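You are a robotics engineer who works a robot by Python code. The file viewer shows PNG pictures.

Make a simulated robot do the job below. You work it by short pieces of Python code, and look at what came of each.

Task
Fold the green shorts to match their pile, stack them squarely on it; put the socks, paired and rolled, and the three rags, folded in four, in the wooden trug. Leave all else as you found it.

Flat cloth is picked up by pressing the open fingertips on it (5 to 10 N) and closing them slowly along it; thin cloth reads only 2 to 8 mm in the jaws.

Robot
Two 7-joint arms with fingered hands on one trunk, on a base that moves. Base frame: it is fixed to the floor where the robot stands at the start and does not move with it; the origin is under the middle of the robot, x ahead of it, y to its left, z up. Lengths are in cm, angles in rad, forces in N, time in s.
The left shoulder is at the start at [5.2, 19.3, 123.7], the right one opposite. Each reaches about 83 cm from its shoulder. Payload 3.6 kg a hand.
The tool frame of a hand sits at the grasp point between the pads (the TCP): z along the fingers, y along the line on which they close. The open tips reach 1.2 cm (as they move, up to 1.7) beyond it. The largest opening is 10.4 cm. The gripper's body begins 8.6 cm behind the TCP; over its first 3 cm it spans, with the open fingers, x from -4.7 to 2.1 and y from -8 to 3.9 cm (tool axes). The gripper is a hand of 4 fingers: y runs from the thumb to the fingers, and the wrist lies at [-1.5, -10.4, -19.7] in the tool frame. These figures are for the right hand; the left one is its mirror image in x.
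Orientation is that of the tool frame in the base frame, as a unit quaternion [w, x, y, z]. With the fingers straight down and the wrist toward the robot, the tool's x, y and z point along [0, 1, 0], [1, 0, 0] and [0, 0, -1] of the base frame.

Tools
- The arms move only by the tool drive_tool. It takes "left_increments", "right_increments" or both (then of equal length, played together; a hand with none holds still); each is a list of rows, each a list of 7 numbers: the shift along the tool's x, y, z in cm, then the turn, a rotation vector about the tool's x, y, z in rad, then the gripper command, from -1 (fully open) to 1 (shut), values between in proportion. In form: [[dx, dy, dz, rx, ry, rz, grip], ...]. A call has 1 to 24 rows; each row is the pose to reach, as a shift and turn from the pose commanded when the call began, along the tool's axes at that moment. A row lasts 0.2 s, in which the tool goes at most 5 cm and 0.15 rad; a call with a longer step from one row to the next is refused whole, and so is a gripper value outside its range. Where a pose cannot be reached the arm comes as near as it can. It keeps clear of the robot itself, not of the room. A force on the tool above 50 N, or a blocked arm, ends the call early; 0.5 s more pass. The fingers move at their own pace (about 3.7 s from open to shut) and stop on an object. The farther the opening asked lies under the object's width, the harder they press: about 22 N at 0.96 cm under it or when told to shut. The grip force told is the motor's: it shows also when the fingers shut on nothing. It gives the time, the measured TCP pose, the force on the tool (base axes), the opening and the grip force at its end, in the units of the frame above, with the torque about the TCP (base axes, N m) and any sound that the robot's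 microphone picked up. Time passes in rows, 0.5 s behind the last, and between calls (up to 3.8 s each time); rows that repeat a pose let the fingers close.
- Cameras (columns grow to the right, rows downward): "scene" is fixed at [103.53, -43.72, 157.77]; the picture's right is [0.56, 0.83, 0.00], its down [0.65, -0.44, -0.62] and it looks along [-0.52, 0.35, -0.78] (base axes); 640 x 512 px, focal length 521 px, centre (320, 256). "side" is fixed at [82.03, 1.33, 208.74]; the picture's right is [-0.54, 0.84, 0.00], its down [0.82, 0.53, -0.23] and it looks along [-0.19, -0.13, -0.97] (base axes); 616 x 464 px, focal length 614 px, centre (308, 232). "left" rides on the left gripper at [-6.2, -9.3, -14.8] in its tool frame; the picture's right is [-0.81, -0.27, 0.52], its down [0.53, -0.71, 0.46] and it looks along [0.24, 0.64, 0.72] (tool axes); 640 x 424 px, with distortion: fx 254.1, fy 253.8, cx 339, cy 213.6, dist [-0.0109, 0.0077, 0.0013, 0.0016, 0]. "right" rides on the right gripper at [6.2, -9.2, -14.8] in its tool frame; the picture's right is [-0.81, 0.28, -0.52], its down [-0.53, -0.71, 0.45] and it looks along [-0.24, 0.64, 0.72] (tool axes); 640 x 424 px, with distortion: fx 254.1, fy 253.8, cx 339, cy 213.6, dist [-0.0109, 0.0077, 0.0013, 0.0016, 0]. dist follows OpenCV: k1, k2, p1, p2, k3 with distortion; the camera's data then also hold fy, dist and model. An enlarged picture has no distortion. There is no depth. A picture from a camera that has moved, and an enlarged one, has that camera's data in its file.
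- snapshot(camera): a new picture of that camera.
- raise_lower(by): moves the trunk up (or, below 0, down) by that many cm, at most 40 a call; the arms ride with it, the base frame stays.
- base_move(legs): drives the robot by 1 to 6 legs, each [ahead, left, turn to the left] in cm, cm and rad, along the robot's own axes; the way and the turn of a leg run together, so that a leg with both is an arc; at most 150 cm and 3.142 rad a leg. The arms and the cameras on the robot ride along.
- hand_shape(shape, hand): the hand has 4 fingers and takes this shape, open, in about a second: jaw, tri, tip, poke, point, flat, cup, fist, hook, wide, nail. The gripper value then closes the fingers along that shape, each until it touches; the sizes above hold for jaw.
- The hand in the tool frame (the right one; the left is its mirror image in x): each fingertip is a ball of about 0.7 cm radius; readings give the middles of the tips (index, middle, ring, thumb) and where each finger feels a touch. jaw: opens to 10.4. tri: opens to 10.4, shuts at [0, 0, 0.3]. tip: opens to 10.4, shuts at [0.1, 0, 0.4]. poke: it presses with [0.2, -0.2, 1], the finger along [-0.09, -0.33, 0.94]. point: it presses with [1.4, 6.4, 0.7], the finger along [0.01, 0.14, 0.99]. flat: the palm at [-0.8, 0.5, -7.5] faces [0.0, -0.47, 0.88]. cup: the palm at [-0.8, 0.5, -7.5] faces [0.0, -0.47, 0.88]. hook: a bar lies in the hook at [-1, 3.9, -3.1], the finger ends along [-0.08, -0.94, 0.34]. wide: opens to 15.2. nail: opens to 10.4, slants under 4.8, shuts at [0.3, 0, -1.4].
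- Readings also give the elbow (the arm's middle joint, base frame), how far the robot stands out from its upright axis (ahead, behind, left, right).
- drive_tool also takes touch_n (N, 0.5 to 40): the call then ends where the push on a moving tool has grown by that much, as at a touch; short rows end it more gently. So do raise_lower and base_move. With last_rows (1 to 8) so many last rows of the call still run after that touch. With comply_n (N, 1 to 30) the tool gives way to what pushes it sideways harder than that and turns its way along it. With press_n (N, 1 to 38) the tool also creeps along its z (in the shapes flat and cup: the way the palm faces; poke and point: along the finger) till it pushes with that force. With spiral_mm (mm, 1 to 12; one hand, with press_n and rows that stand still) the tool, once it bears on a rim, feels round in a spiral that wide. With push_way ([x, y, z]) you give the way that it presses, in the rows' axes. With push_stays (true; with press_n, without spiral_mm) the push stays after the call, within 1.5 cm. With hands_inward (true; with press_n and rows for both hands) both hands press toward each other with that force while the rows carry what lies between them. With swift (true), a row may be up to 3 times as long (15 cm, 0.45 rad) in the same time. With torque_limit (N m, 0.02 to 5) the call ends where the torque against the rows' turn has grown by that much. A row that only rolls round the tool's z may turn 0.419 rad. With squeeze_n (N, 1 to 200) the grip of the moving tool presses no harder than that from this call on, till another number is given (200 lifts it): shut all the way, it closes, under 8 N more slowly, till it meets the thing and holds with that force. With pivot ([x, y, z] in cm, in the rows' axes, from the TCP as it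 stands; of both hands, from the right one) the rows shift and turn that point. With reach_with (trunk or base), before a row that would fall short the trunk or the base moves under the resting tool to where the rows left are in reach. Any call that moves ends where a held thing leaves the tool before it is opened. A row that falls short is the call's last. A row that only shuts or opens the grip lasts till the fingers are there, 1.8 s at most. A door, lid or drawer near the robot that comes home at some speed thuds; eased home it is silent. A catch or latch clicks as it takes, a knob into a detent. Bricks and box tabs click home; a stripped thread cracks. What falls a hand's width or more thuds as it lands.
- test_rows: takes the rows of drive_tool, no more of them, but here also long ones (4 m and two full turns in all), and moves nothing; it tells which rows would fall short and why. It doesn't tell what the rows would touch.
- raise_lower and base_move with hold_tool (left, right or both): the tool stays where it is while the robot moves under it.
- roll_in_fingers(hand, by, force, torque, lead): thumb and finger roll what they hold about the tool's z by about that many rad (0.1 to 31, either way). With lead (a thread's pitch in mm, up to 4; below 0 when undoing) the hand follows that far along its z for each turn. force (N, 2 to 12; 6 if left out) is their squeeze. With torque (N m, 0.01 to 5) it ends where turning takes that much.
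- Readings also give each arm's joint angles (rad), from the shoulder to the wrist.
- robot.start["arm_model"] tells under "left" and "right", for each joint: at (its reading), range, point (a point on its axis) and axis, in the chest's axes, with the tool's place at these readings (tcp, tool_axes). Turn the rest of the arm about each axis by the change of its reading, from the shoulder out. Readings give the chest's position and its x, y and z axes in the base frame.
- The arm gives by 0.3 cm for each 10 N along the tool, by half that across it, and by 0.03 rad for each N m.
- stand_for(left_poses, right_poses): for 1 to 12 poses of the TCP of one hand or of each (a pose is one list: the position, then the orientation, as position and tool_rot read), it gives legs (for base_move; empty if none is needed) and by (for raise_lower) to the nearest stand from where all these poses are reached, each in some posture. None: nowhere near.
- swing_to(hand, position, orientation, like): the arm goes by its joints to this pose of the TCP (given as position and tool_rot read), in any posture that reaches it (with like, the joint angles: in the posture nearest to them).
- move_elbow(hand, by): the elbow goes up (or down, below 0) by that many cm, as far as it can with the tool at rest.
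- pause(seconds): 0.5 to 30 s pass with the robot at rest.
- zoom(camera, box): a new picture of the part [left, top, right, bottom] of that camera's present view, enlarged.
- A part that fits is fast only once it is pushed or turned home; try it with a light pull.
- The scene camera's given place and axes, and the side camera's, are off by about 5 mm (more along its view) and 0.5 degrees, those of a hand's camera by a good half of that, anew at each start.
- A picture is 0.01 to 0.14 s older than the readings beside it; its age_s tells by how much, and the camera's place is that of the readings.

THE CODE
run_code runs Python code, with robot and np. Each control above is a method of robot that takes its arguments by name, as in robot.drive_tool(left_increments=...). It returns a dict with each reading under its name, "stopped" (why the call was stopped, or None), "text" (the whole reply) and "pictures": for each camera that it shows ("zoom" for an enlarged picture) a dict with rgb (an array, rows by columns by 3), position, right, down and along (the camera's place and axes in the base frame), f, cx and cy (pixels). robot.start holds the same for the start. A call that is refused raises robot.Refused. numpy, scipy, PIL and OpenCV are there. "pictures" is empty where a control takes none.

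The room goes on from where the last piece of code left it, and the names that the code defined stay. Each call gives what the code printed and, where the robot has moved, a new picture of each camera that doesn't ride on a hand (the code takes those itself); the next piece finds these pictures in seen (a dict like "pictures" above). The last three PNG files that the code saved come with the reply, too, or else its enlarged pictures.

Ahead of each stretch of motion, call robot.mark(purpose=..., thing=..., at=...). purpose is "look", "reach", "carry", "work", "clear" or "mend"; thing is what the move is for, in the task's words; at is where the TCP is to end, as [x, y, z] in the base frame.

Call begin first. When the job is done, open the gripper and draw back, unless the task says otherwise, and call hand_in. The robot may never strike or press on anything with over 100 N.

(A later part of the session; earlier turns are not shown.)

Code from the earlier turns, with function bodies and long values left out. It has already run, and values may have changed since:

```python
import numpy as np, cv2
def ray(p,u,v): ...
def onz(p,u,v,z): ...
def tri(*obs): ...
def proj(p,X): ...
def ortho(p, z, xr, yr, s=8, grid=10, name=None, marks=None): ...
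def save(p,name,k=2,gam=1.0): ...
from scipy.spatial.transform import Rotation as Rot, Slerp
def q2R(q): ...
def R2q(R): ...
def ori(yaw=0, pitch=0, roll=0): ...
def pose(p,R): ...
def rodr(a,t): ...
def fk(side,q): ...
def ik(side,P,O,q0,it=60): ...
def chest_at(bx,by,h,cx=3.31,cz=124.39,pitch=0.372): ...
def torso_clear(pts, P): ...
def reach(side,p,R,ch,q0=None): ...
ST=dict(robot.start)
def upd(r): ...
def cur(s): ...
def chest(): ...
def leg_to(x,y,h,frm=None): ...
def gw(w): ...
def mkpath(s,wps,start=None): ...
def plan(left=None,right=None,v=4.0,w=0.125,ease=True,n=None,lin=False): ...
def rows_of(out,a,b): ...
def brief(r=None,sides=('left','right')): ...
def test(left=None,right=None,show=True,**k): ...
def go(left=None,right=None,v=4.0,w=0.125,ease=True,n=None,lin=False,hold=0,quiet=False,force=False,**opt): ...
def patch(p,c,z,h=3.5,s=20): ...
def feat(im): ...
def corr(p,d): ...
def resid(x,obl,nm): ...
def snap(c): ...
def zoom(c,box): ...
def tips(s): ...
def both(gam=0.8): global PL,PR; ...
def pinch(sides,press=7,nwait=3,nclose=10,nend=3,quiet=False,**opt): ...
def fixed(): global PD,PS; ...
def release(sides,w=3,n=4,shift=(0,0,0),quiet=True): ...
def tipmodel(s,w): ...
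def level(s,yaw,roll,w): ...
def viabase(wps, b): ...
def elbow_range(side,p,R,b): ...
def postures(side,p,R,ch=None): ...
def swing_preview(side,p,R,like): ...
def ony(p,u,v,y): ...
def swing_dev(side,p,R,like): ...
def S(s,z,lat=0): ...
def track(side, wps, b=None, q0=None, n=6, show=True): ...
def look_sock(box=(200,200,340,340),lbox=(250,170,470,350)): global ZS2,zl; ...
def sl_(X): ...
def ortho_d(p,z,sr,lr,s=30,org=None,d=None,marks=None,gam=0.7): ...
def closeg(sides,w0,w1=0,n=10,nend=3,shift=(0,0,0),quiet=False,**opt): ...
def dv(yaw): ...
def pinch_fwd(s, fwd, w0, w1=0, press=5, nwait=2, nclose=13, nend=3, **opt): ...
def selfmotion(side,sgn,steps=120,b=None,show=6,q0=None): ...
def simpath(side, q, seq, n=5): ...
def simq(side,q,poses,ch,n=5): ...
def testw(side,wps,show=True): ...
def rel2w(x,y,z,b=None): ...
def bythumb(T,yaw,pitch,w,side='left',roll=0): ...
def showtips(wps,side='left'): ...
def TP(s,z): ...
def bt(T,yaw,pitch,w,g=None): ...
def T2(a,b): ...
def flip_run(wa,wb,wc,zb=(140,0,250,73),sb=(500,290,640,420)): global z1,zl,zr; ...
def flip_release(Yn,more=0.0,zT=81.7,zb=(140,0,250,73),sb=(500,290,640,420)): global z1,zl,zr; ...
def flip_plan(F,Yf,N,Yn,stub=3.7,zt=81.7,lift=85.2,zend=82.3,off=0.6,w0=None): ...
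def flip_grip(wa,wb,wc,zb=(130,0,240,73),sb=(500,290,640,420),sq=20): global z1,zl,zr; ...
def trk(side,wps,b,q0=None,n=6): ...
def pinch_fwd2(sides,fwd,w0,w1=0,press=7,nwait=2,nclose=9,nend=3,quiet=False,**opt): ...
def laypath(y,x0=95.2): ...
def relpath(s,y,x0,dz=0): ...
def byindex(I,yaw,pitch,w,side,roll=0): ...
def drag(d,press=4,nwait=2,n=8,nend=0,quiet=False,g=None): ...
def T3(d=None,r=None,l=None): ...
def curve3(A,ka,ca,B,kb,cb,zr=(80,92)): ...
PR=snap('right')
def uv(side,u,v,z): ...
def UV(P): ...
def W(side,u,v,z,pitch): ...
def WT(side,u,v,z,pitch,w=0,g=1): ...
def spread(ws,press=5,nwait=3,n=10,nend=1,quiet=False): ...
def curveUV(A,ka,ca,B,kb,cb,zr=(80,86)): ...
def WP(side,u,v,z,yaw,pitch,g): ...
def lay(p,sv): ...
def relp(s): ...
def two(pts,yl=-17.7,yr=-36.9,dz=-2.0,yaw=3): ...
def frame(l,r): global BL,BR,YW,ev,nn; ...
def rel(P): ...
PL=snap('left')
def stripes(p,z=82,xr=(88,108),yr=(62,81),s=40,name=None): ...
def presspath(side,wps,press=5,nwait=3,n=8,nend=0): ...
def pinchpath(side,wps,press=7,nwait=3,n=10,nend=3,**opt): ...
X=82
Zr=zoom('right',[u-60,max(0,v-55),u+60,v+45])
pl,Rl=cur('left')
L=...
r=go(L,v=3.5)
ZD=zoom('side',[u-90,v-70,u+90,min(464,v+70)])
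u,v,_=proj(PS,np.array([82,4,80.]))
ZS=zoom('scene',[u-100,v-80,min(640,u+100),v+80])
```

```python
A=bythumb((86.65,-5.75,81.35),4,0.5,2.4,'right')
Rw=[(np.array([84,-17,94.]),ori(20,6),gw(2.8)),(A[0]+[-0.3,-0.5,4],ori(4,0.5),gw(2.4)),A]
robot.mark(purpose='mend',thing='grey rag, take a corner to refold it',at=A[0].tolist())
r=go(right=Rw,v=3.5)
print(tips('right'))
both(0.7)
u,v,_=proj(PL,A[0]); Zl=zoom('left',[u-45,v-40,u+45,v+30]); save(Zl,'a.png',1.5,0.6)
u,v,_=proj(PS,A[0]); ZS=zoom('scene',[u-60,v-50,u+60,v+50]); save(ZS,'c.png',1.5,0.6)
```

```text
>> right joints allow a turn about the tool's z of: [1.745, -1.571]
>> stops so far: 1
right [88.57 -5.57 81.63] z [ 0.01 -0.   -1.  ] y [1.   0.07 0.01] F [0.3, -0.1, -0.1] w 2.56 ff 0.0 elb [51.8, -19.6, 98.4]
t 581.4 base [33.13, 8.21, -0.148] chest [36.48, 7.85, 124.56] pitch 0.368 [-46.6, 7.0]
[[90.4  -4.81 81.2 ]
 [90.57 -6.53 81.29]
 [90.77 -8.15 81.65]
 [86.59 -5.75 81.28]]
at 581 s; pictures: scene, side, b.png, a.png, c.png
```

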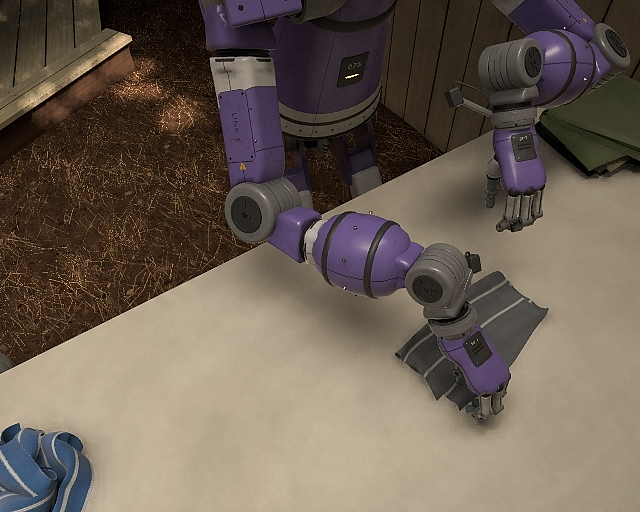

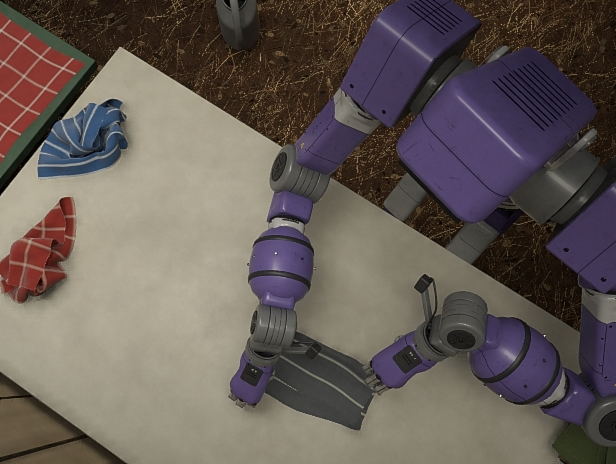

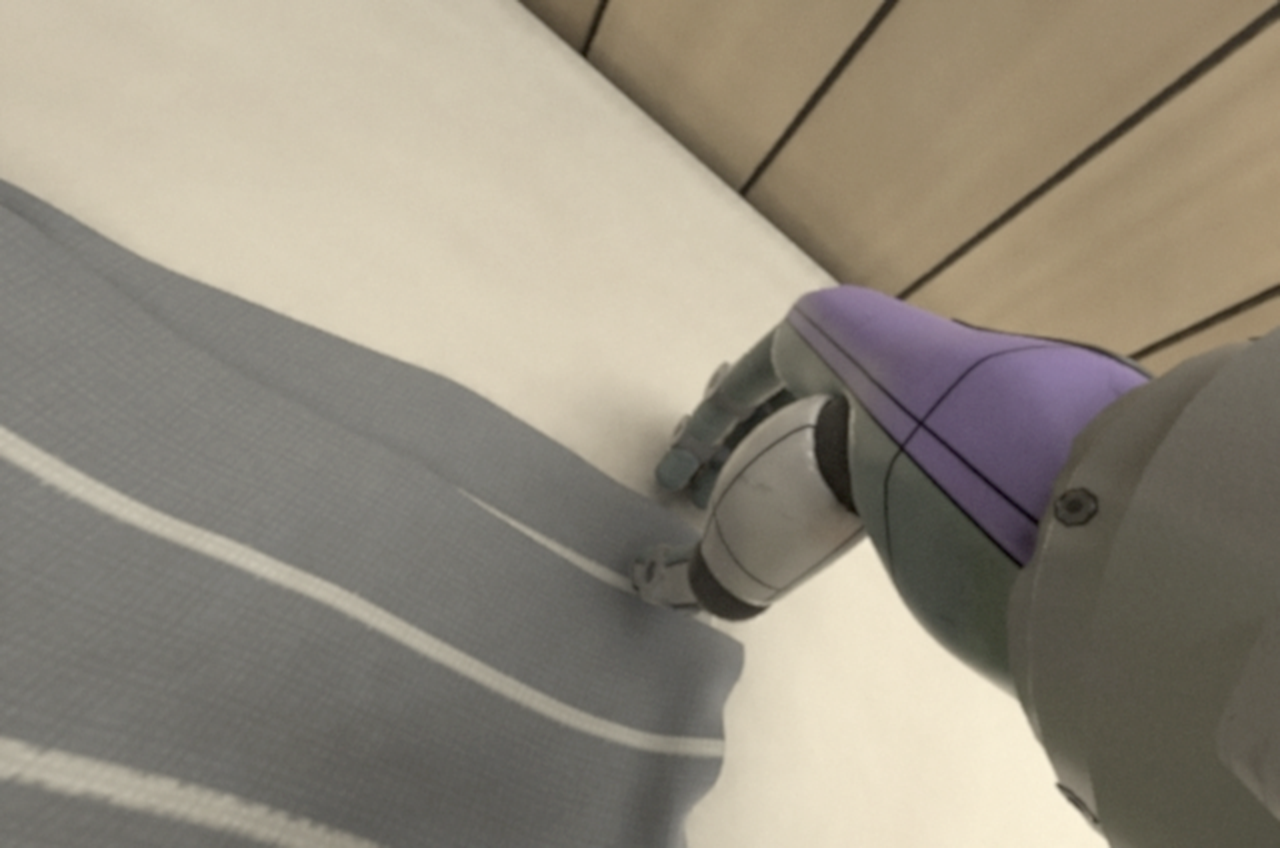

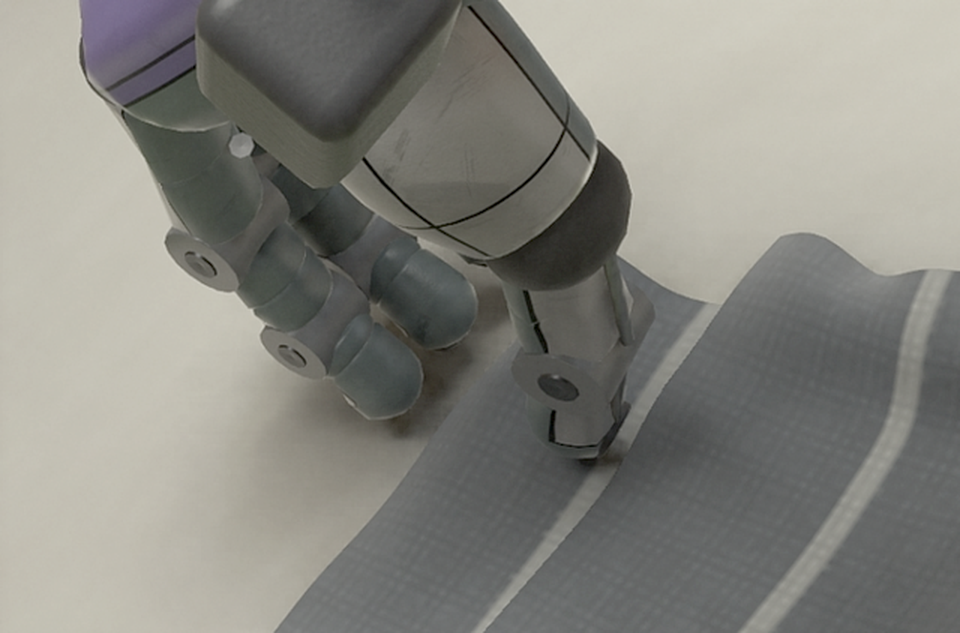

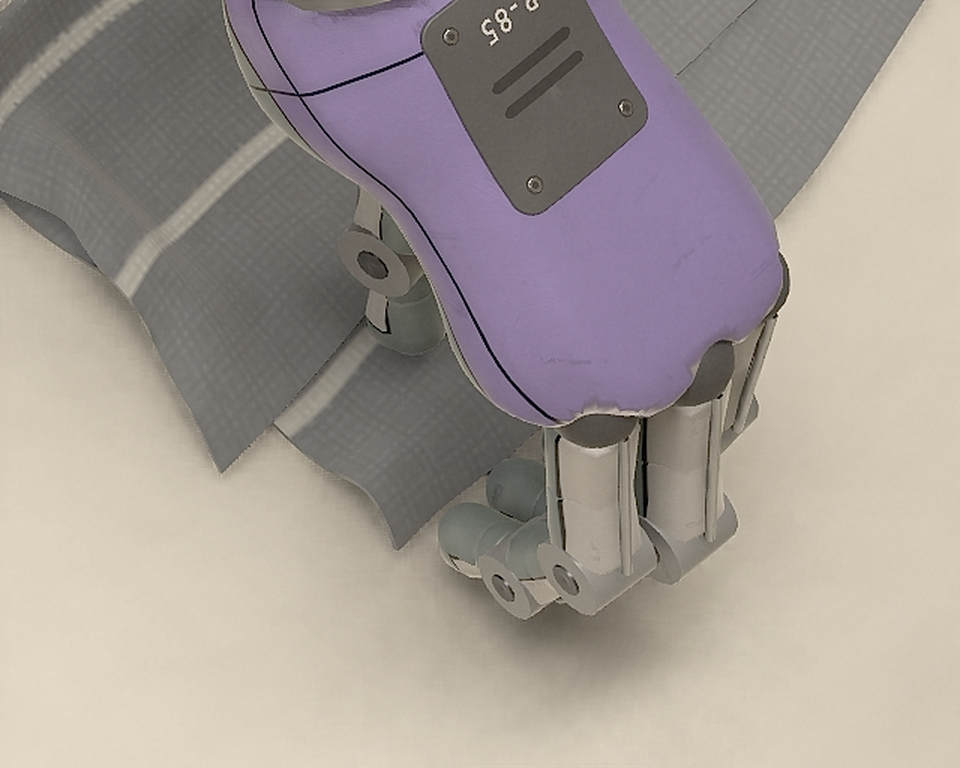

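```python
r=pinch(['right'],press=8,nwait=3,nclose=8,nend=3,squeeze_n=14)
print(tips('right'),ST['right_fingertips'])
both(0.7)
u,v,_=proj(PL,A[0]); Zl=zoom('left',[u-45,v-40,u+45,v+30]); save(Zl,'a.png',1.5,0.6)
u,v,_=proj(PS,A[0]); ZS=zoom('scene',[u-60,v-50,u+60,v+50]); save(ZS,'c.png',1.5,0.6)
```

```text
>> left_mean force: [0.06, 0.71, 0.19]
>> right_mean force: [0.6, -0.49, 6.83]
>> right_touch: [[0.96, 0.97, 1.16], -, -, -]
>> right joints allow a turn about the tool's z of: [1.745, -1.571]
>> stops so far: 1
right [88.74 -5.61 81.05] z [ 0.02  0.   -1.  ] y [1.   0.07 0.02] F [0.6, -1.4, 8.6] w 0.88 ff 14.2 elb [51.7, -19.5, 98.2]
t 585.3 base [33.14, 8.21, -0.148] chest [36.42, 7.84, 124.57] pitch 0.368 [-46.6, 7.0]
[[89.63 -4.92 80.75]
 [89.88 -6.64 80.75]
 [89.67 -8.36 81.03]
 [88.43 -5.6  80.95]] [[0.62, 0.93, 0.32], [-1.11, 1.05, 0.32], [-2.81, 0.72, 0.03], [0.03, -0.31, 0.09]]
at 585 s; pictures: scene, side, b.png, a.png, c.png
```

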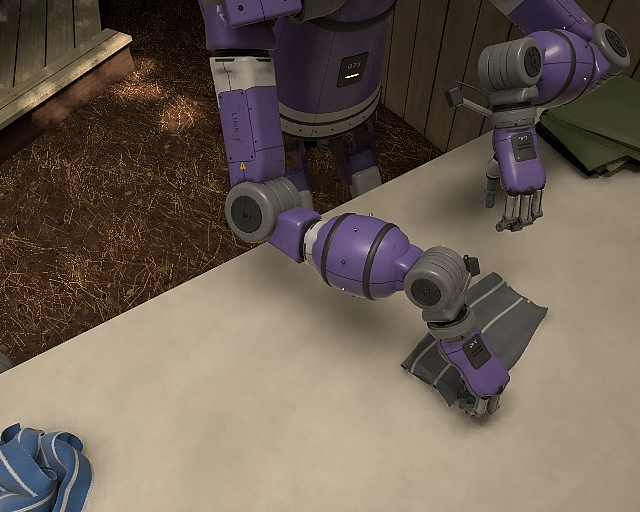

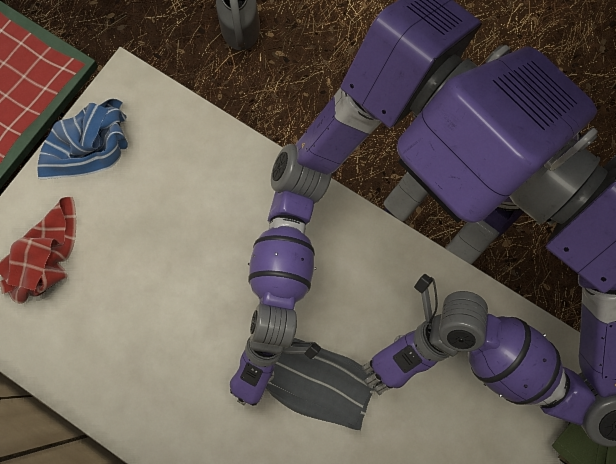

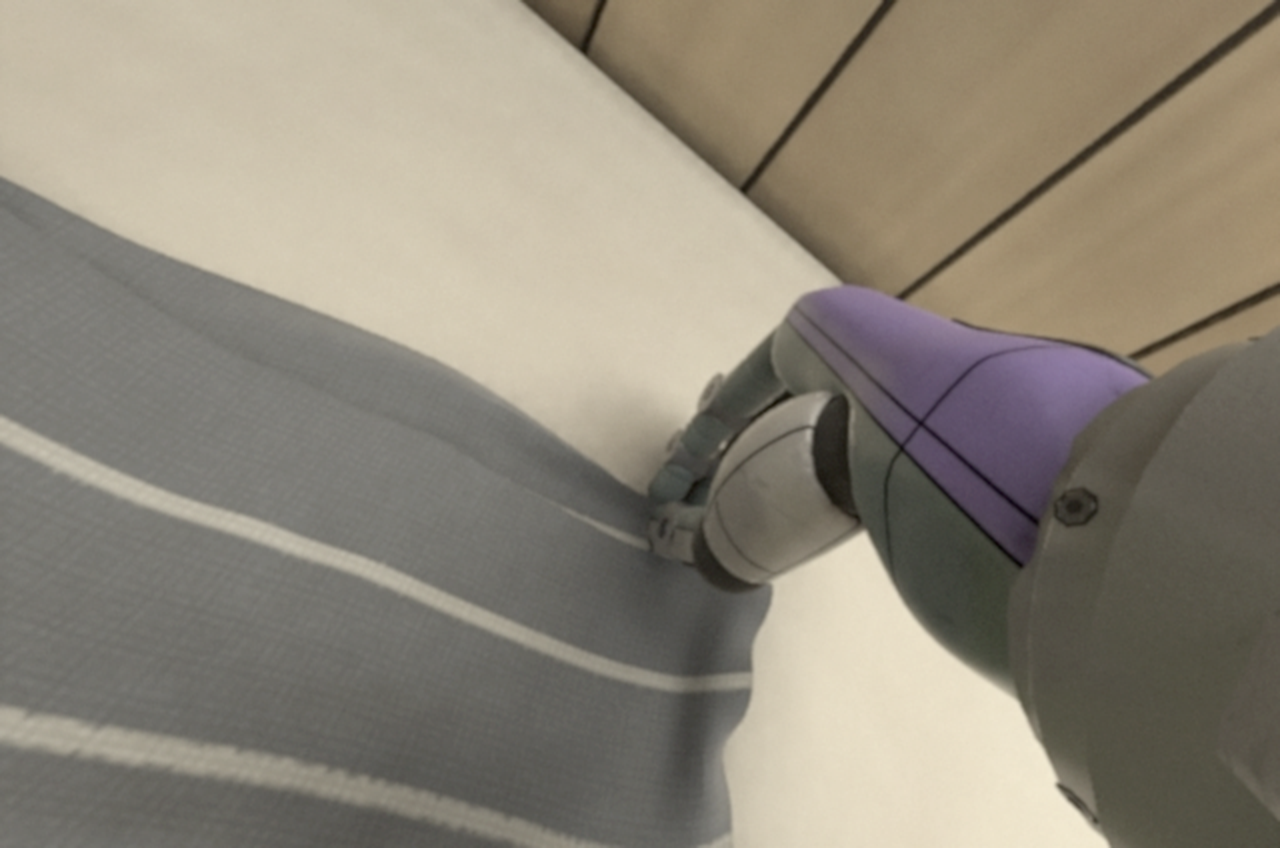

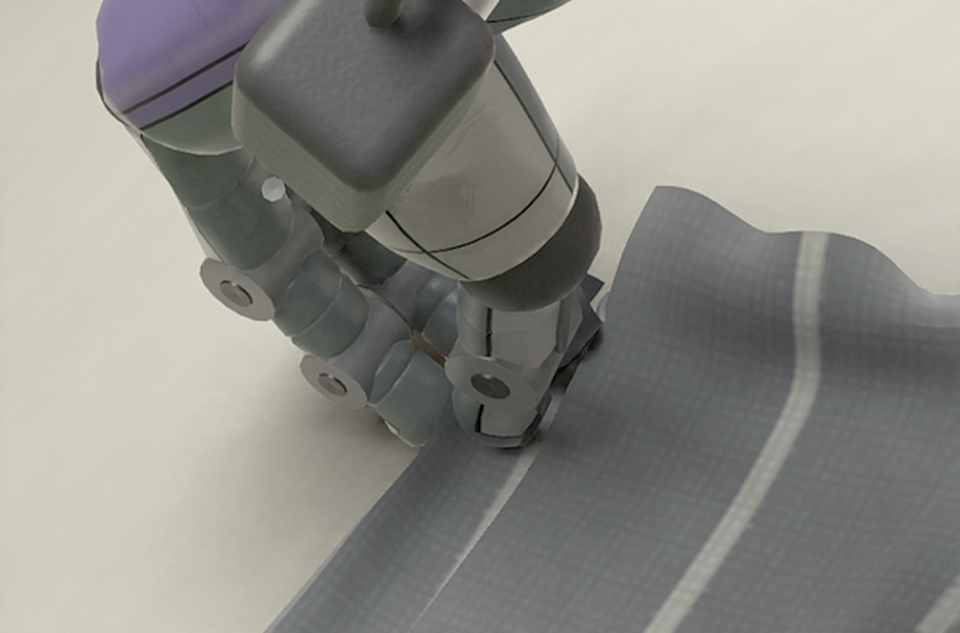

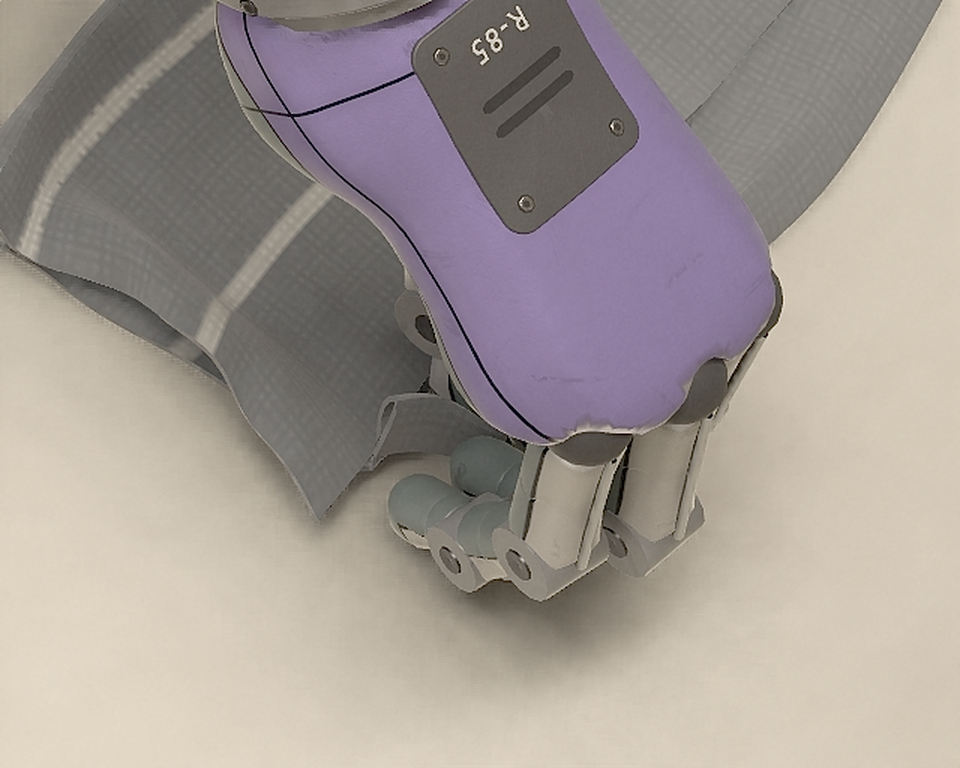

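```python
pr,Rr=cur('right')
Rw=[(pr+[0,0,2.5],ori(4,1),1),(np.array([86,-4,95.]),ori(3,8),1),(np.array([83,-6,108.]),ori(0,18),1),(np.array([82,-9,118.]),ori(0,25),1)]
Lw=[(np.array([72,13,96.]),ori(-19,1),gw(3.5)),(np.array([73,16,97.]),ori(-14,4,-10),gw(3.5)),(np.array([75,18,98.]),ori(-8,8,-30),gw(3.5)),(np.array([77,15,99.]),ori(-4,10,-50),gw(3.5))]
track('right',Rw); track('left',Lw)
robot.mark(purpose='mend',thing='grey rag, shake it open to refold',at=Rw[-1][0].tolist())
r=go(Lw,Rw,v=2.8)
both(0.7); fixed()
u,v,_=proj(PS,np.array([82,-7,102.])); ZS=zoom('scene',[u-130,v-120,min(640,u+130),v+110]); save(ZS,'c.png',2,0.6)
```

```text
[89. -6. 84.] err 0.0 [ 0.9   0.24 -0.65  1.52  0.24 -1.2   0.43] elb [ 52. -20.  99.] marg 0.64
[86. -4. 95.] err 0.0 [ 0.92  0.27 -0.62  1.91  0.2  -1.48  0.51] elb [ 52. -21.  99.] marg 0.52
[ 83.  -6. 108.] err 0.0 [ 1.04  0.3  -0.53  2.23  0.2  -1.76  0.55] elb [ 55. -22. 102.] marg 0.25
[ 82.  -9. 118.] err 0.0 [ 1.22  0.31 -0.39  2.31  0.33 -1.9   0.51] elb [ 58. -23. 106.] marg 0.11
[72. 13. 96.] err 0.7 [ 1.04  0.81 -0.97  2.47  0.5  -1.66  1.07] elb [ 60.  45. 107.] marg 0.04
[73. 16. 97.] err 1.5 [ 0.91  1.04 -0.8   2.47  0.63 -1.33  1.14] elb [ 56.  51. 110.] marg 0.04
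[75. 18. 98.] err 1.3 [ 0.59  1.35 -0.63  2.45  0.54 -0.72  1.44] elb [ 50.  56. 116.] marg 0.06
[77. 15. 99.] err 0.0 [ 0.46  1.25 -0.56  2.31  0.45 -0.38  1.6 ] elb [ 49.  55. 113.] marg 0.2
N 16 | left hand would fall short: row 3, 4, 5, 6, 7, 8 (row 3: joint 4 at its end (1 is at the shoulder); short by 0.7 cm and 0.035 rad; another posture of the arm reaches the last pose; with reach_with the robot looks for a place from which the rows are in reach)
Traceback (most recent call last):
  File "code249", line 6, in <module>
    r=go(Lw,Rw,v=2.8)
  File "code11", line 22, in go
    if not force and not test(left,right,show=False,v=v,w=w,ease=ease,n=n,lin=lin): raise RuntimeError('path falls short; not run')
                                                                                    ^^^^^^^^^^^^^^^^^^^^^^^^^^^^^^^^^^^^^^^^^^^^^^^
RuntimeError: path falls short; not run
at 585 s; pictures: scene, side
```

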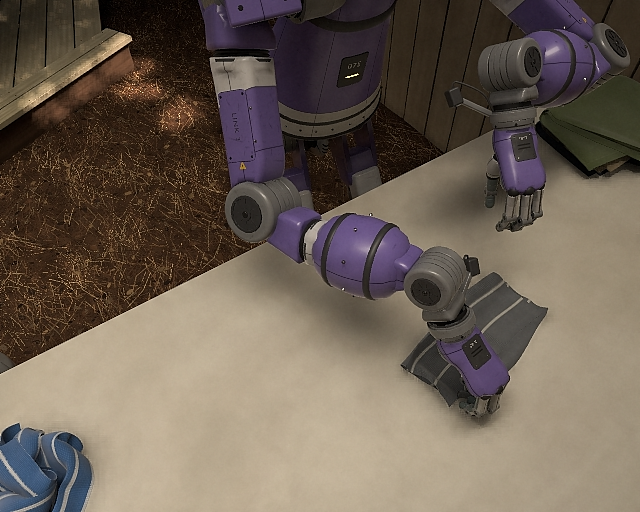

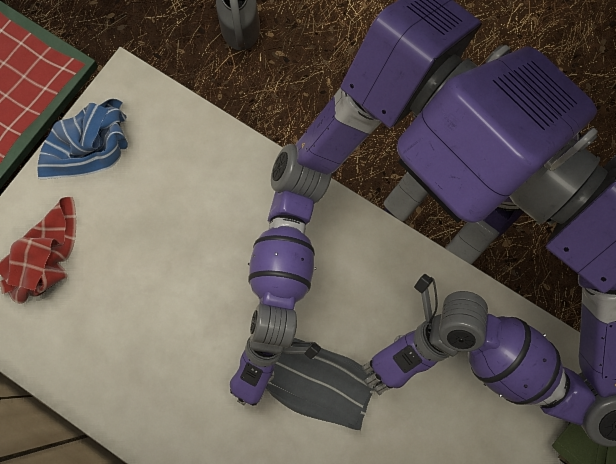

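```python
Rw=[(pr+[0,0,2.5],ori(4,1),1),(np.array([87.5,-4,95.]),ori(3,10),1),(np.array([87,-6,108.]),ori(0,22),1),(np.array([87,-9,118.]),ori(0,32),1)]
Lw=[(np.array([74,12.5,96.]),ori(-19,1),gw(3.5)),(np.array([79,15,97.]),ori(-14,3,-10),gw(3.5)),(np.array([82,16,98.]),ori(-8,5,-30),gw(3.5)),(np.array([84,14,99.]),ori(-4,6,-50),gw(3.5))]
track('right',Rw); track('left',Lw)
robot.mark(purpose='mend',thing='grey rag, shake it open to refold',at=Rw[-1][0].tolist())
r=go(Lw,Rw,v=2.8)
both(0.7); fixed()
u,v,_=proj(PS,np.array([87,-7,102.])); ZS=zoom('scene',[u-130,v-120,min(640,u+130),v+110]); save(ZS,'c.png',2,0.6)
```

```text
[89. -6. 84.] err 0.0 [ 0.9   0.24 -0.65  1.52  0.24 -1.2   0.43] elb [ 52. -20.  99.] marg 0.64
[88. -4. 95.] err 0.0 [ 0.93  0.26 -0.62  1.87  0.18 -1.43  0.51] elb [ 53. -21.  99.] marg 0.58
[ 87.  -6. 108.] err 0.0 [ 1.05  0.28 -0.54  2.11  0.16 -1.6   0.53] elb [ 55. -22. 102.] marg 0.4
[ 87.  -9. 118.] err 0.0 [ 1.19  0.32 -0.43  2.19  0.23 -1.64  0.49] elb [ 58. -24. 105.] marg 0.32
[74. 12. 96.] err 0.1 [ 1.05  0.8  -0.97  2.44  0.49 -1.63  1.05] elb [ 60.  45. 107.] marg 0.08
[79. 15. 97.] err 0.0 [ 1.    0.94 -0.81  2.32  0.64 -1.34  1.06] elb [ 58.  48. 109.] marg 0.19
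[82. 16. 98.] err 0.0 [ 0.83  1.07 -0.65  2.2   0.82 -0.9   1.12] elb [ 54.  52. 110.] marg 0.32
[84. 14. 99.] err 0.0 [ 0.72  1.04 -0.59  2.07  0.97 -0.54  1.11] elb [ 53.  51. 109.] marg 0.45
>> left joints allow a turn about the tool's z of: [0.175, -2.269]
>> right joints allow a turn about the tool's z of: [1.396, -4.014]
>> stops so far: 1
left [84.03 13.99 99.04] z [ 0.02 -0.77 -0.64] y [ 0.99 -0.07  0.1 ] F [-0.3, 0.7, -0.3] w 3.56 ff 0.1 elb [53.1, 51.2, 108.5]
right [ 87.08  -8.84 117.66] z [ 0.52 -0.01 -0.85] y [0.85 0.   0.52] F [0.4, 0.1, -0.3] w 0.5 ff 14.2 elb [57.7, -23.4, 105.3]
t 589.0 base [33.13, 8.21, -0.148] chest [36.46, 7.84, 124.57] pitch 0.368 [-46.6, 7.0]
at 590 s; pictures: scene, side, a.png, b.png, c.png
```

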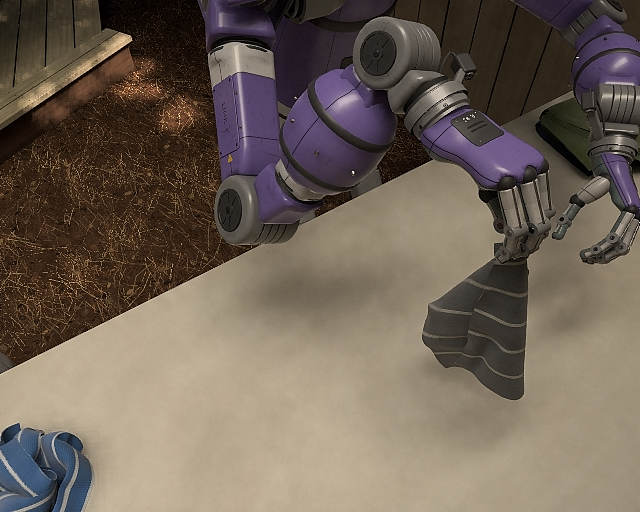

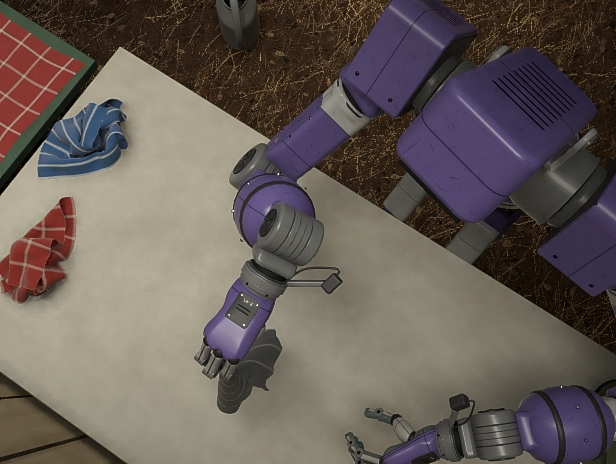

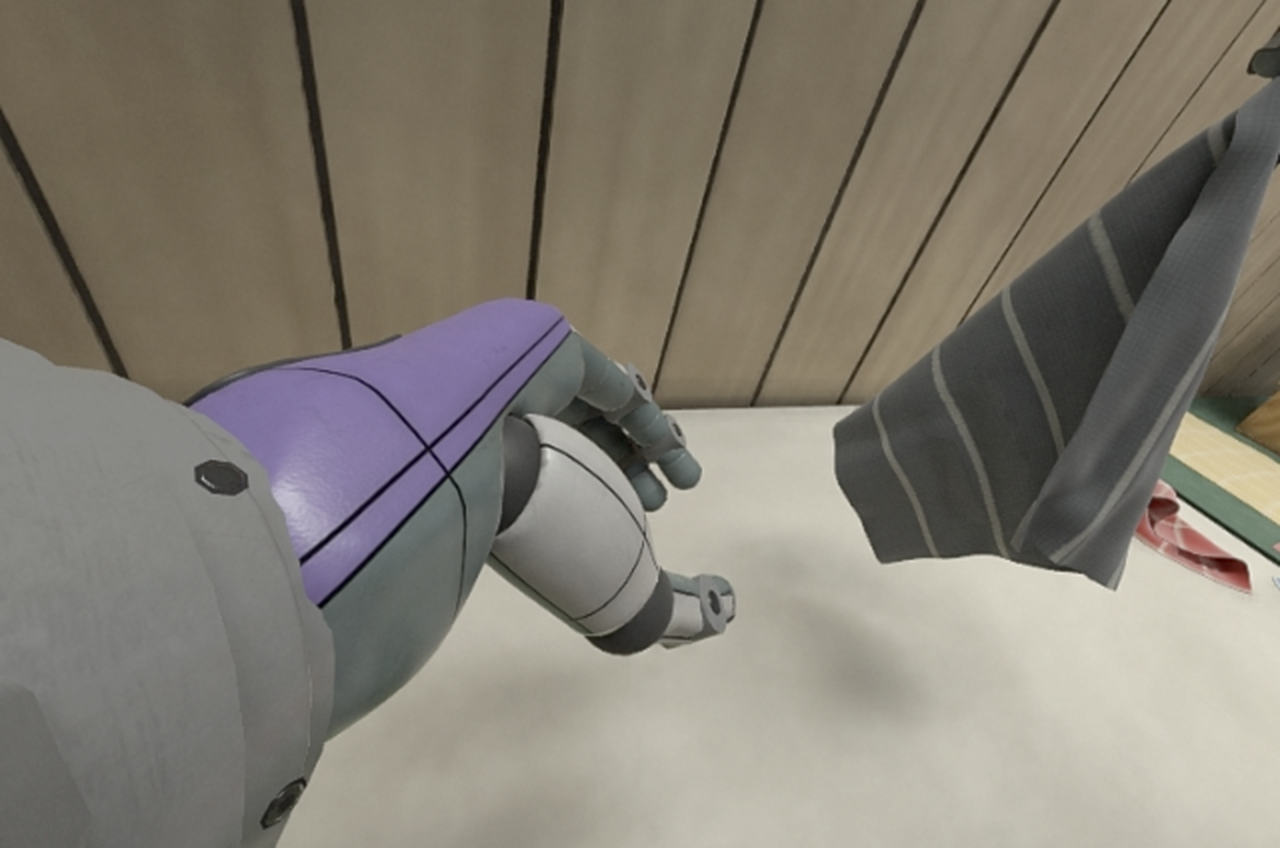

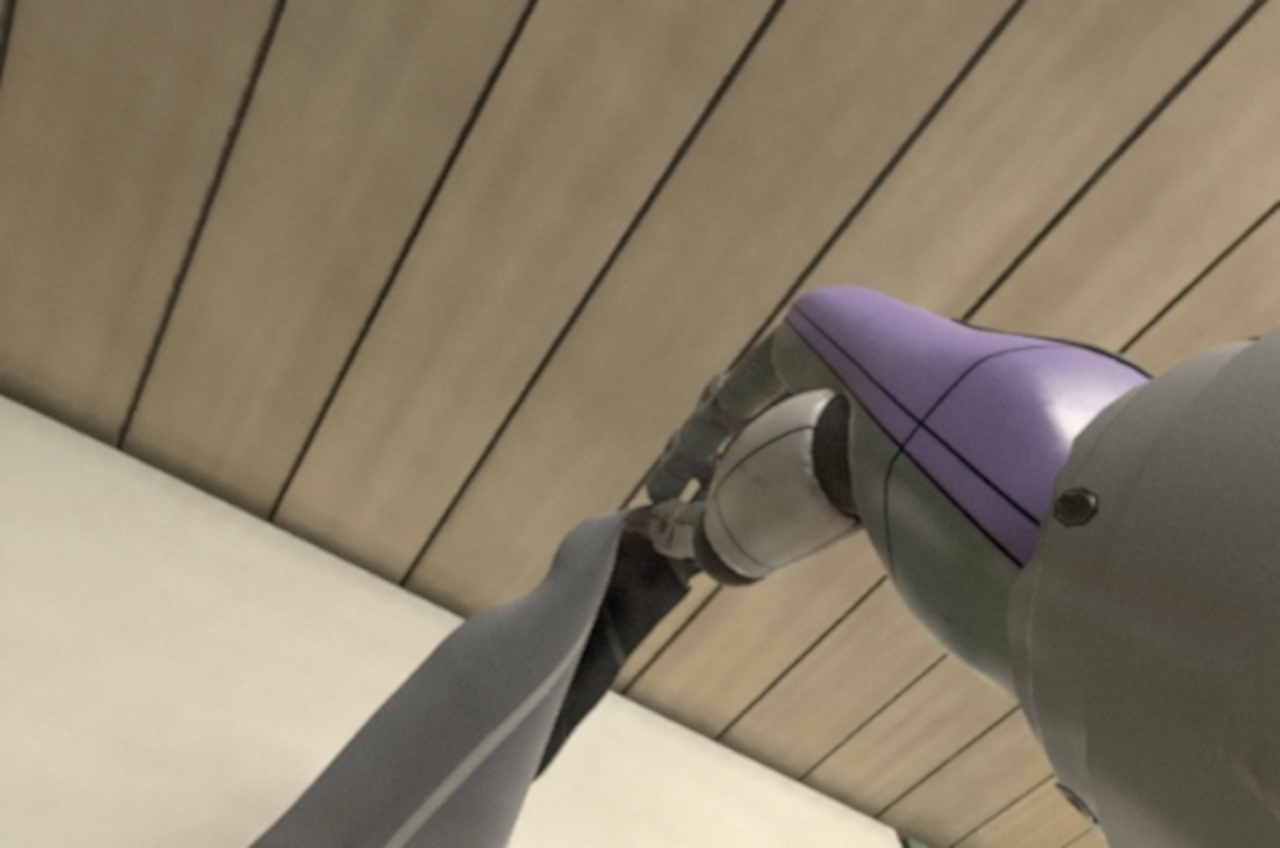

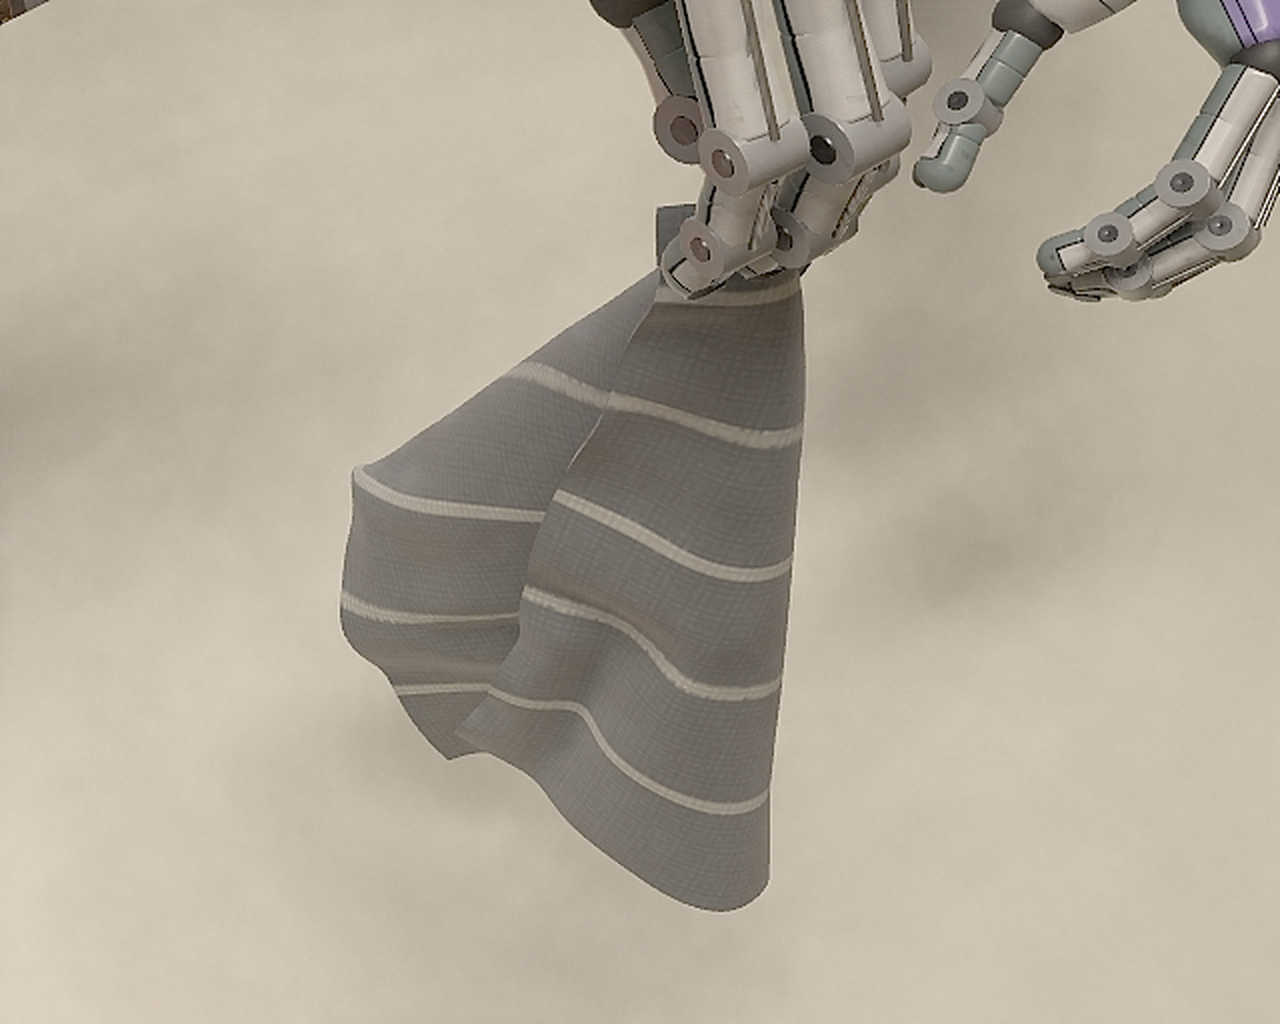

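```python
Zl=zoom('left',[440,130,640,320]); save(Zl,'a.png',2,0.55)
u,v,_=proj(PD,np.array([84,-7,98.])); ZD=zoom('side',[u-50,v-40,u+50,v+40]); save(ZD,'b.png',1.8,0.55)
u,v,_=proj(PR,np.array([84,-7,98.])); print(u,v)
Zr=zoom('right',[60,280,300,424]); save(Zr,'c.png',1.5,0.55)
```

```text
179.93156459617757 437.7045933860364
at 594 s; pictures: a.png, b.png, c.png
```

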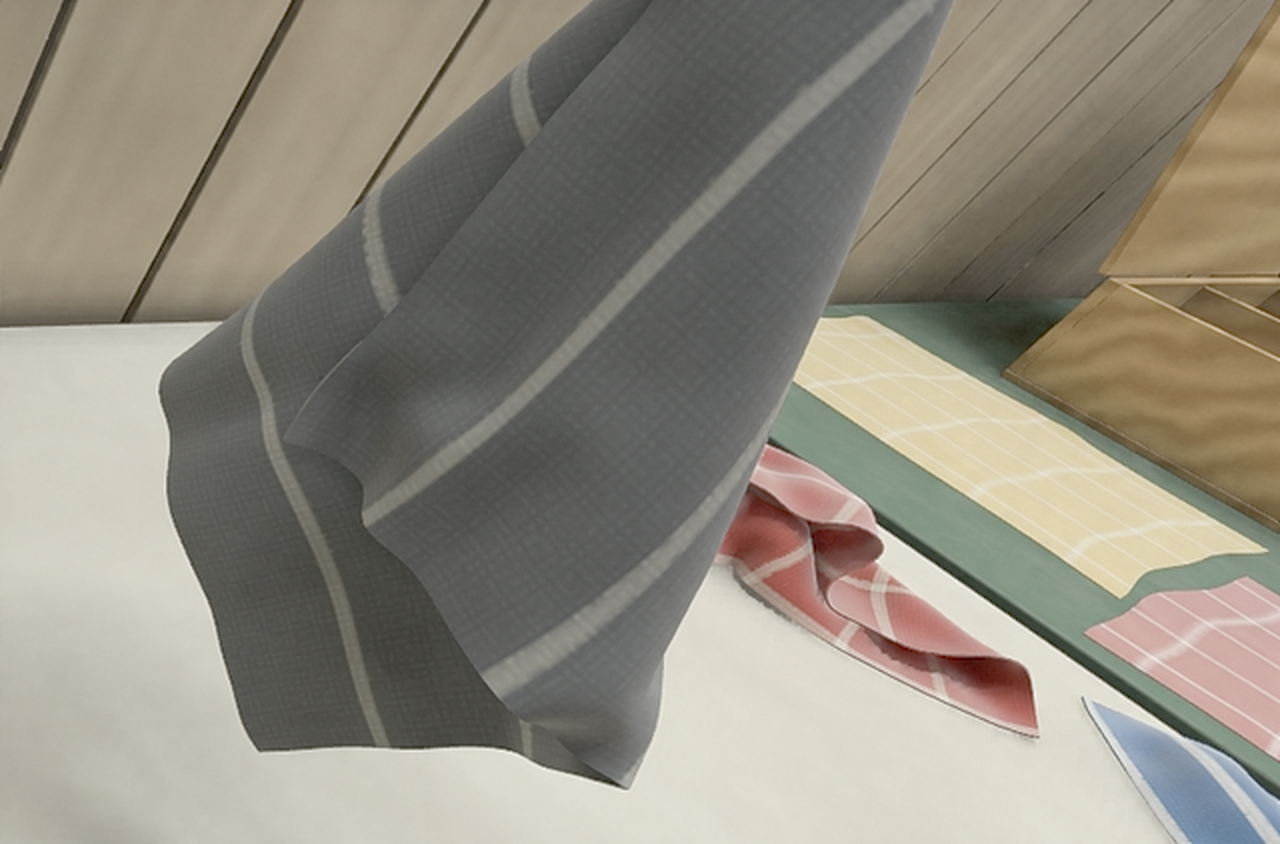

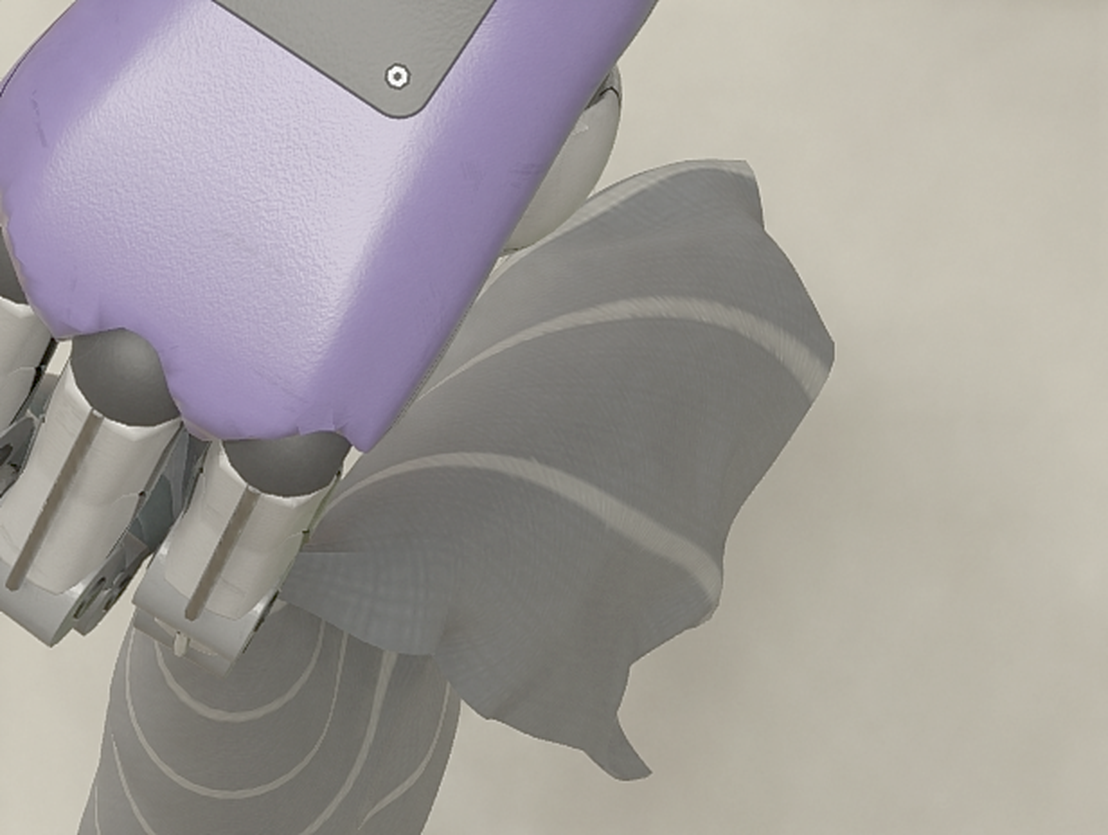

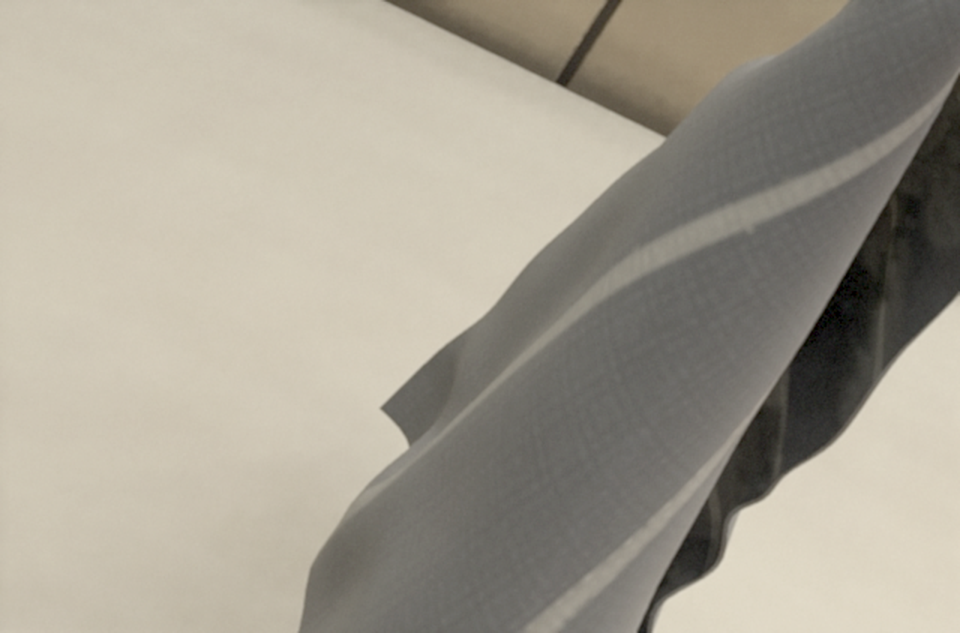

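```python
def curvept(A,ka,pts,B,kb,cb,zr=(85,120)):
    cb=np.array(cb,float)/kb; t=np.linspace(0,len(cb)-1,400); c=np.c_[np.interp(t,range(len(cb)),cb[:,0]),np.interp(t,range(len(cb)),cb[:,1])]
    out=[]
    for u,v in pts:
        o,d=ray(A,u/ka,v/ka); P=o+d*np.arange(8,150,0.05)[:,None]; P=P[(P[:,2]>zr[0])&(P[:,2]<zr[1])]
        uu,vv,_=proj(B,P); D=np.hypot(uu[:,None]-c[:,0],vv[:,None]-c[:,1]).min(1); i=D.argmin(); out.append(P[i]); print(P[i].round(2),round(D[i],1))
    return np.array(out)
print('corner',tri((Zl,284/2,441/2),(ZD,651/1.8,772/1.8),(Zr,380/1.5,408/1.5)))
print('stripe1 end',tri((Zl,366/2,520/2),(ZD,714/1.8,597/1.8)))
print('stripe2 end',tri((Zl,492/2,688/2),(ZD,818/1.8,387/1.8)))
print('edge'); E=curvept(Zl,2,[(325,380),(365,338),(420,278),(480,203),(560,110)],ZD,1.8,[(651,772),(622,779),(585,750),(540,735),(488,717),(450,682),(432,655)])
print('stripe1'); S1=curvept(Zl,2,[(430,475),(500,420),(570,350),(650,265)],ZD,1.8,[(714,590),(680,555),(620,515),(550,477),(480,460),(420,463),(360,487),(325,515)])
```

```text
corner (array([87.97, -2.49, 97.39]), [0.05, 0.08, 0.09])
stripe1 end (array([85.18, -3.05, 97.15]), [0.2, 0.2])
stripe2 end (array([81.12, -3.64, 95.95]), [0.0, 0.0])
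edge
[88.19 -2.74 99.28] 0.0
[ 88.09  -2.98 100.67] 0.2
[ 87.97  -3.22 102.52] 0.1
[ 87.84  -3.24 104.63] 0.1
[ 87.89  -3.79 106.92] 0.2
stripe1
[84.92 -3.1  99.08] 2.3
[ 84.69  -3.56 100.95] 0.2
[ 84.6   -3.78 103.  ] 0.3
[ 84.53  -3.94 105.22] 0.1
at 594 s; pictures: none, as the robot has not moved
```

```python
print('s4'); curvept(Zl,2,[(372,215),(378,260),(393,303)],ZD,1.8,[(392,650),(385,700),(372,750),(350,795),(310,830)])
print('s3'); curvept(Zl,2,[(518,90),(528,135)],ZD,1.8,[(345,630),(340,700),(325,750),(290,783),(230,795)])
print('s5'); curvept(Zl,2,[(250,330),(265,400),(300,490)],ZD,1.8,[(447,685),(438,735),(405,785),(365,825)])
pr,Rr=cur('right'); pl,Rl=cur('left')
def turned(P,th,newp): return newp+Rot.from_euler('z',th,degrees=True).apply(np.array(P)-pr)
for th,yl in [(55,-25),(65,-15),(45,-35)]:
    newp=np.array([84,-9,117.7]); Gp=turned([88.1,-2.95,100.4],th,newp)
    print(th,Gp.round(1))
    track('right',[(newp,ori(th,32),1)])
    for roll in (-75,):
        R=ori(yl,0,roll); track('left',[(Gp-R.apply([0,0,8]),R,0),(Gp+R.apply([0,0,1.2]),R,0)])
```

```text
s4
[ 91.74  -6.16 101.97] 12.8
[ 90.89  -6.22 101.08] 0.1
[ 89.91  -6.36 100.35] 0.5
s3
[ 90.61  -6.68 106.26] 0.3
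[ 89.72  -6.66 105.51] 0.2
s5
[92.4  -5.17 97.59] 47.5
[91.27 -6.01 95.8 ] 0.3
[88.89 -6.27 94.33] 0.5
55 [ 79.8  -4.8 100.4]
[ 84.  -9. 118.] err 0.0 [ 1.19  0.5  -0.16  1.82  1.44 -1.41 -0.39] elb [ 55. -29. 107.] marg 0.59
[ 83.   2. 103.] err 0.0 [ 0.94  0.68 -0.69  1.68  1.9  -0.69  0.36] elb [ 59.  42. 104.] marg 0.83
[ 79.  -6. 100.] err 0.0 [ 0.96  0.56 -0.87  1.74  1.64 -0.5   0.56] elb [ 60.  39. 102.] marg 0.78
65 [ 79.1  -5.6 100.4]
[ 84.  -9. 118.] err 0.0 [ 1.26  0.48 -0.19  1.66  1.59 -1.49 -0.57] elb [ 57. -29. 109.] marg 0.51
[ 81.   2. 103.] err 0.0 [ 0.85  0.78 -0.74  1.92  1.5  -0.43  0.8 ] elb [ 57.  45. 104.] marg 0.59
[ 79.  -7. 100.] err 0.0 [ 0.82  0.52 -0.8   1.88  1.04 -0.46  1.07] elb [57. 38. 99.] marg 0.63
45 [ 80.6  -4.1 100.4]
[ 84.  -9. 118.] err 0.0 [ 1.14  0.5  -0.16  1.96  1.26 -1.37 -0.2 ] elb [ 54. -29. 106.] marg 0.55
[ 85.   2. 103.] err 0.0 [ 1.08  0.57 -0.7   1.4   2.06 -0.96  0.14] elb [ 63.  39. 105.] marg 0.8
[ 80.  -5. 100.] err 0.0 [ 1.02  0.5  -0.82  1.55  1.91 -0.76  0.25] elb [ 62.  37. 102.] marg 0.9
at 594 s; pictures: none, as the robot has not moved
```

```python
th=45; newp=np.array([86,-9,117.7]); Gp=turned([88.1,-2.95,100.2],th,newp)
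cdir=np.array([np.cos(np.radians(190.4+th)),np.sin(np.radians(190.4+th)),0]); RL=ori(-10,0,-80)
Lw=[(Gp-cdir*6,RL,gw(2.8))]; Rw=[(newp,ori(th,32),1)]
print(Gp,Lw[0][0]); track('left',Lw+[(Gp+cdir*1.3,RL,0)])
robot.mark(purpose='reach',thing='grey rag, second corner',at=(Gp+cdir*1.3).tolist())
r=go(Lw,Rw,v=2.5,w=0.085)
both(0.6); fixed()
u,v,_=proj(PD,Gp); ZD=zoom('side',[u-50,v-40,u+50,v+40]); save(ZD,'b.png',1.8,0.55)
u,v,_=proj(PS,Gp); ZS=zoom('scene',[u-70,v-60,u+70,v+50]); save(ZS,'c.png',1.8,0.55)
```

```text
[ 82.55638998  -4.11389214 100.24      ] [ 85.96345245   0.82492607 100.24      ]
[ 86.   1. 100.] err 0.0 [ 0.85  0.64 -0.73  1.71  1.68 -0.36  0.57] elb [ 58.  41. 102.] marg 0.81
[ 82.  -5. 100.] err 0.0 [ 0.8   0.53 -0.77  1.82  1.11 -0.34  1.04] elb [57. 38. 99.] marg 0.7
>> left joints allow a turn about the tool's z of: [0.0, 0.0]
>> right joints allow a turn about the tool's z of: [2.793, -2.793]
>> stops so far: 1
left [ 85.96   0.86 100.3 ] z [-0.17 -0.97 -0.17] y [ 0.98 -0.18  0.  ] F [-0.4, -0.1, -0.5] w 2.93 ff 0.0 elb [57.6, 41.4, 101.6]
right [ 86.08  -9.   117.62] z [ 0.38  0.37 -0.85] y [0.6  0.6  0.53] F [0.3, -0.2, -0.6] w 0.49 ff 14.0 elb [55.5, -28.3, 106.6]
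t 597.1 base [33.13, 8.21, -0.148] chest [36.47, 7.85, 124.56] pitch 0.368 [-46.6, 7.0]
at 599 s; pictures: scene, side, a.png, b.png, c.png
```

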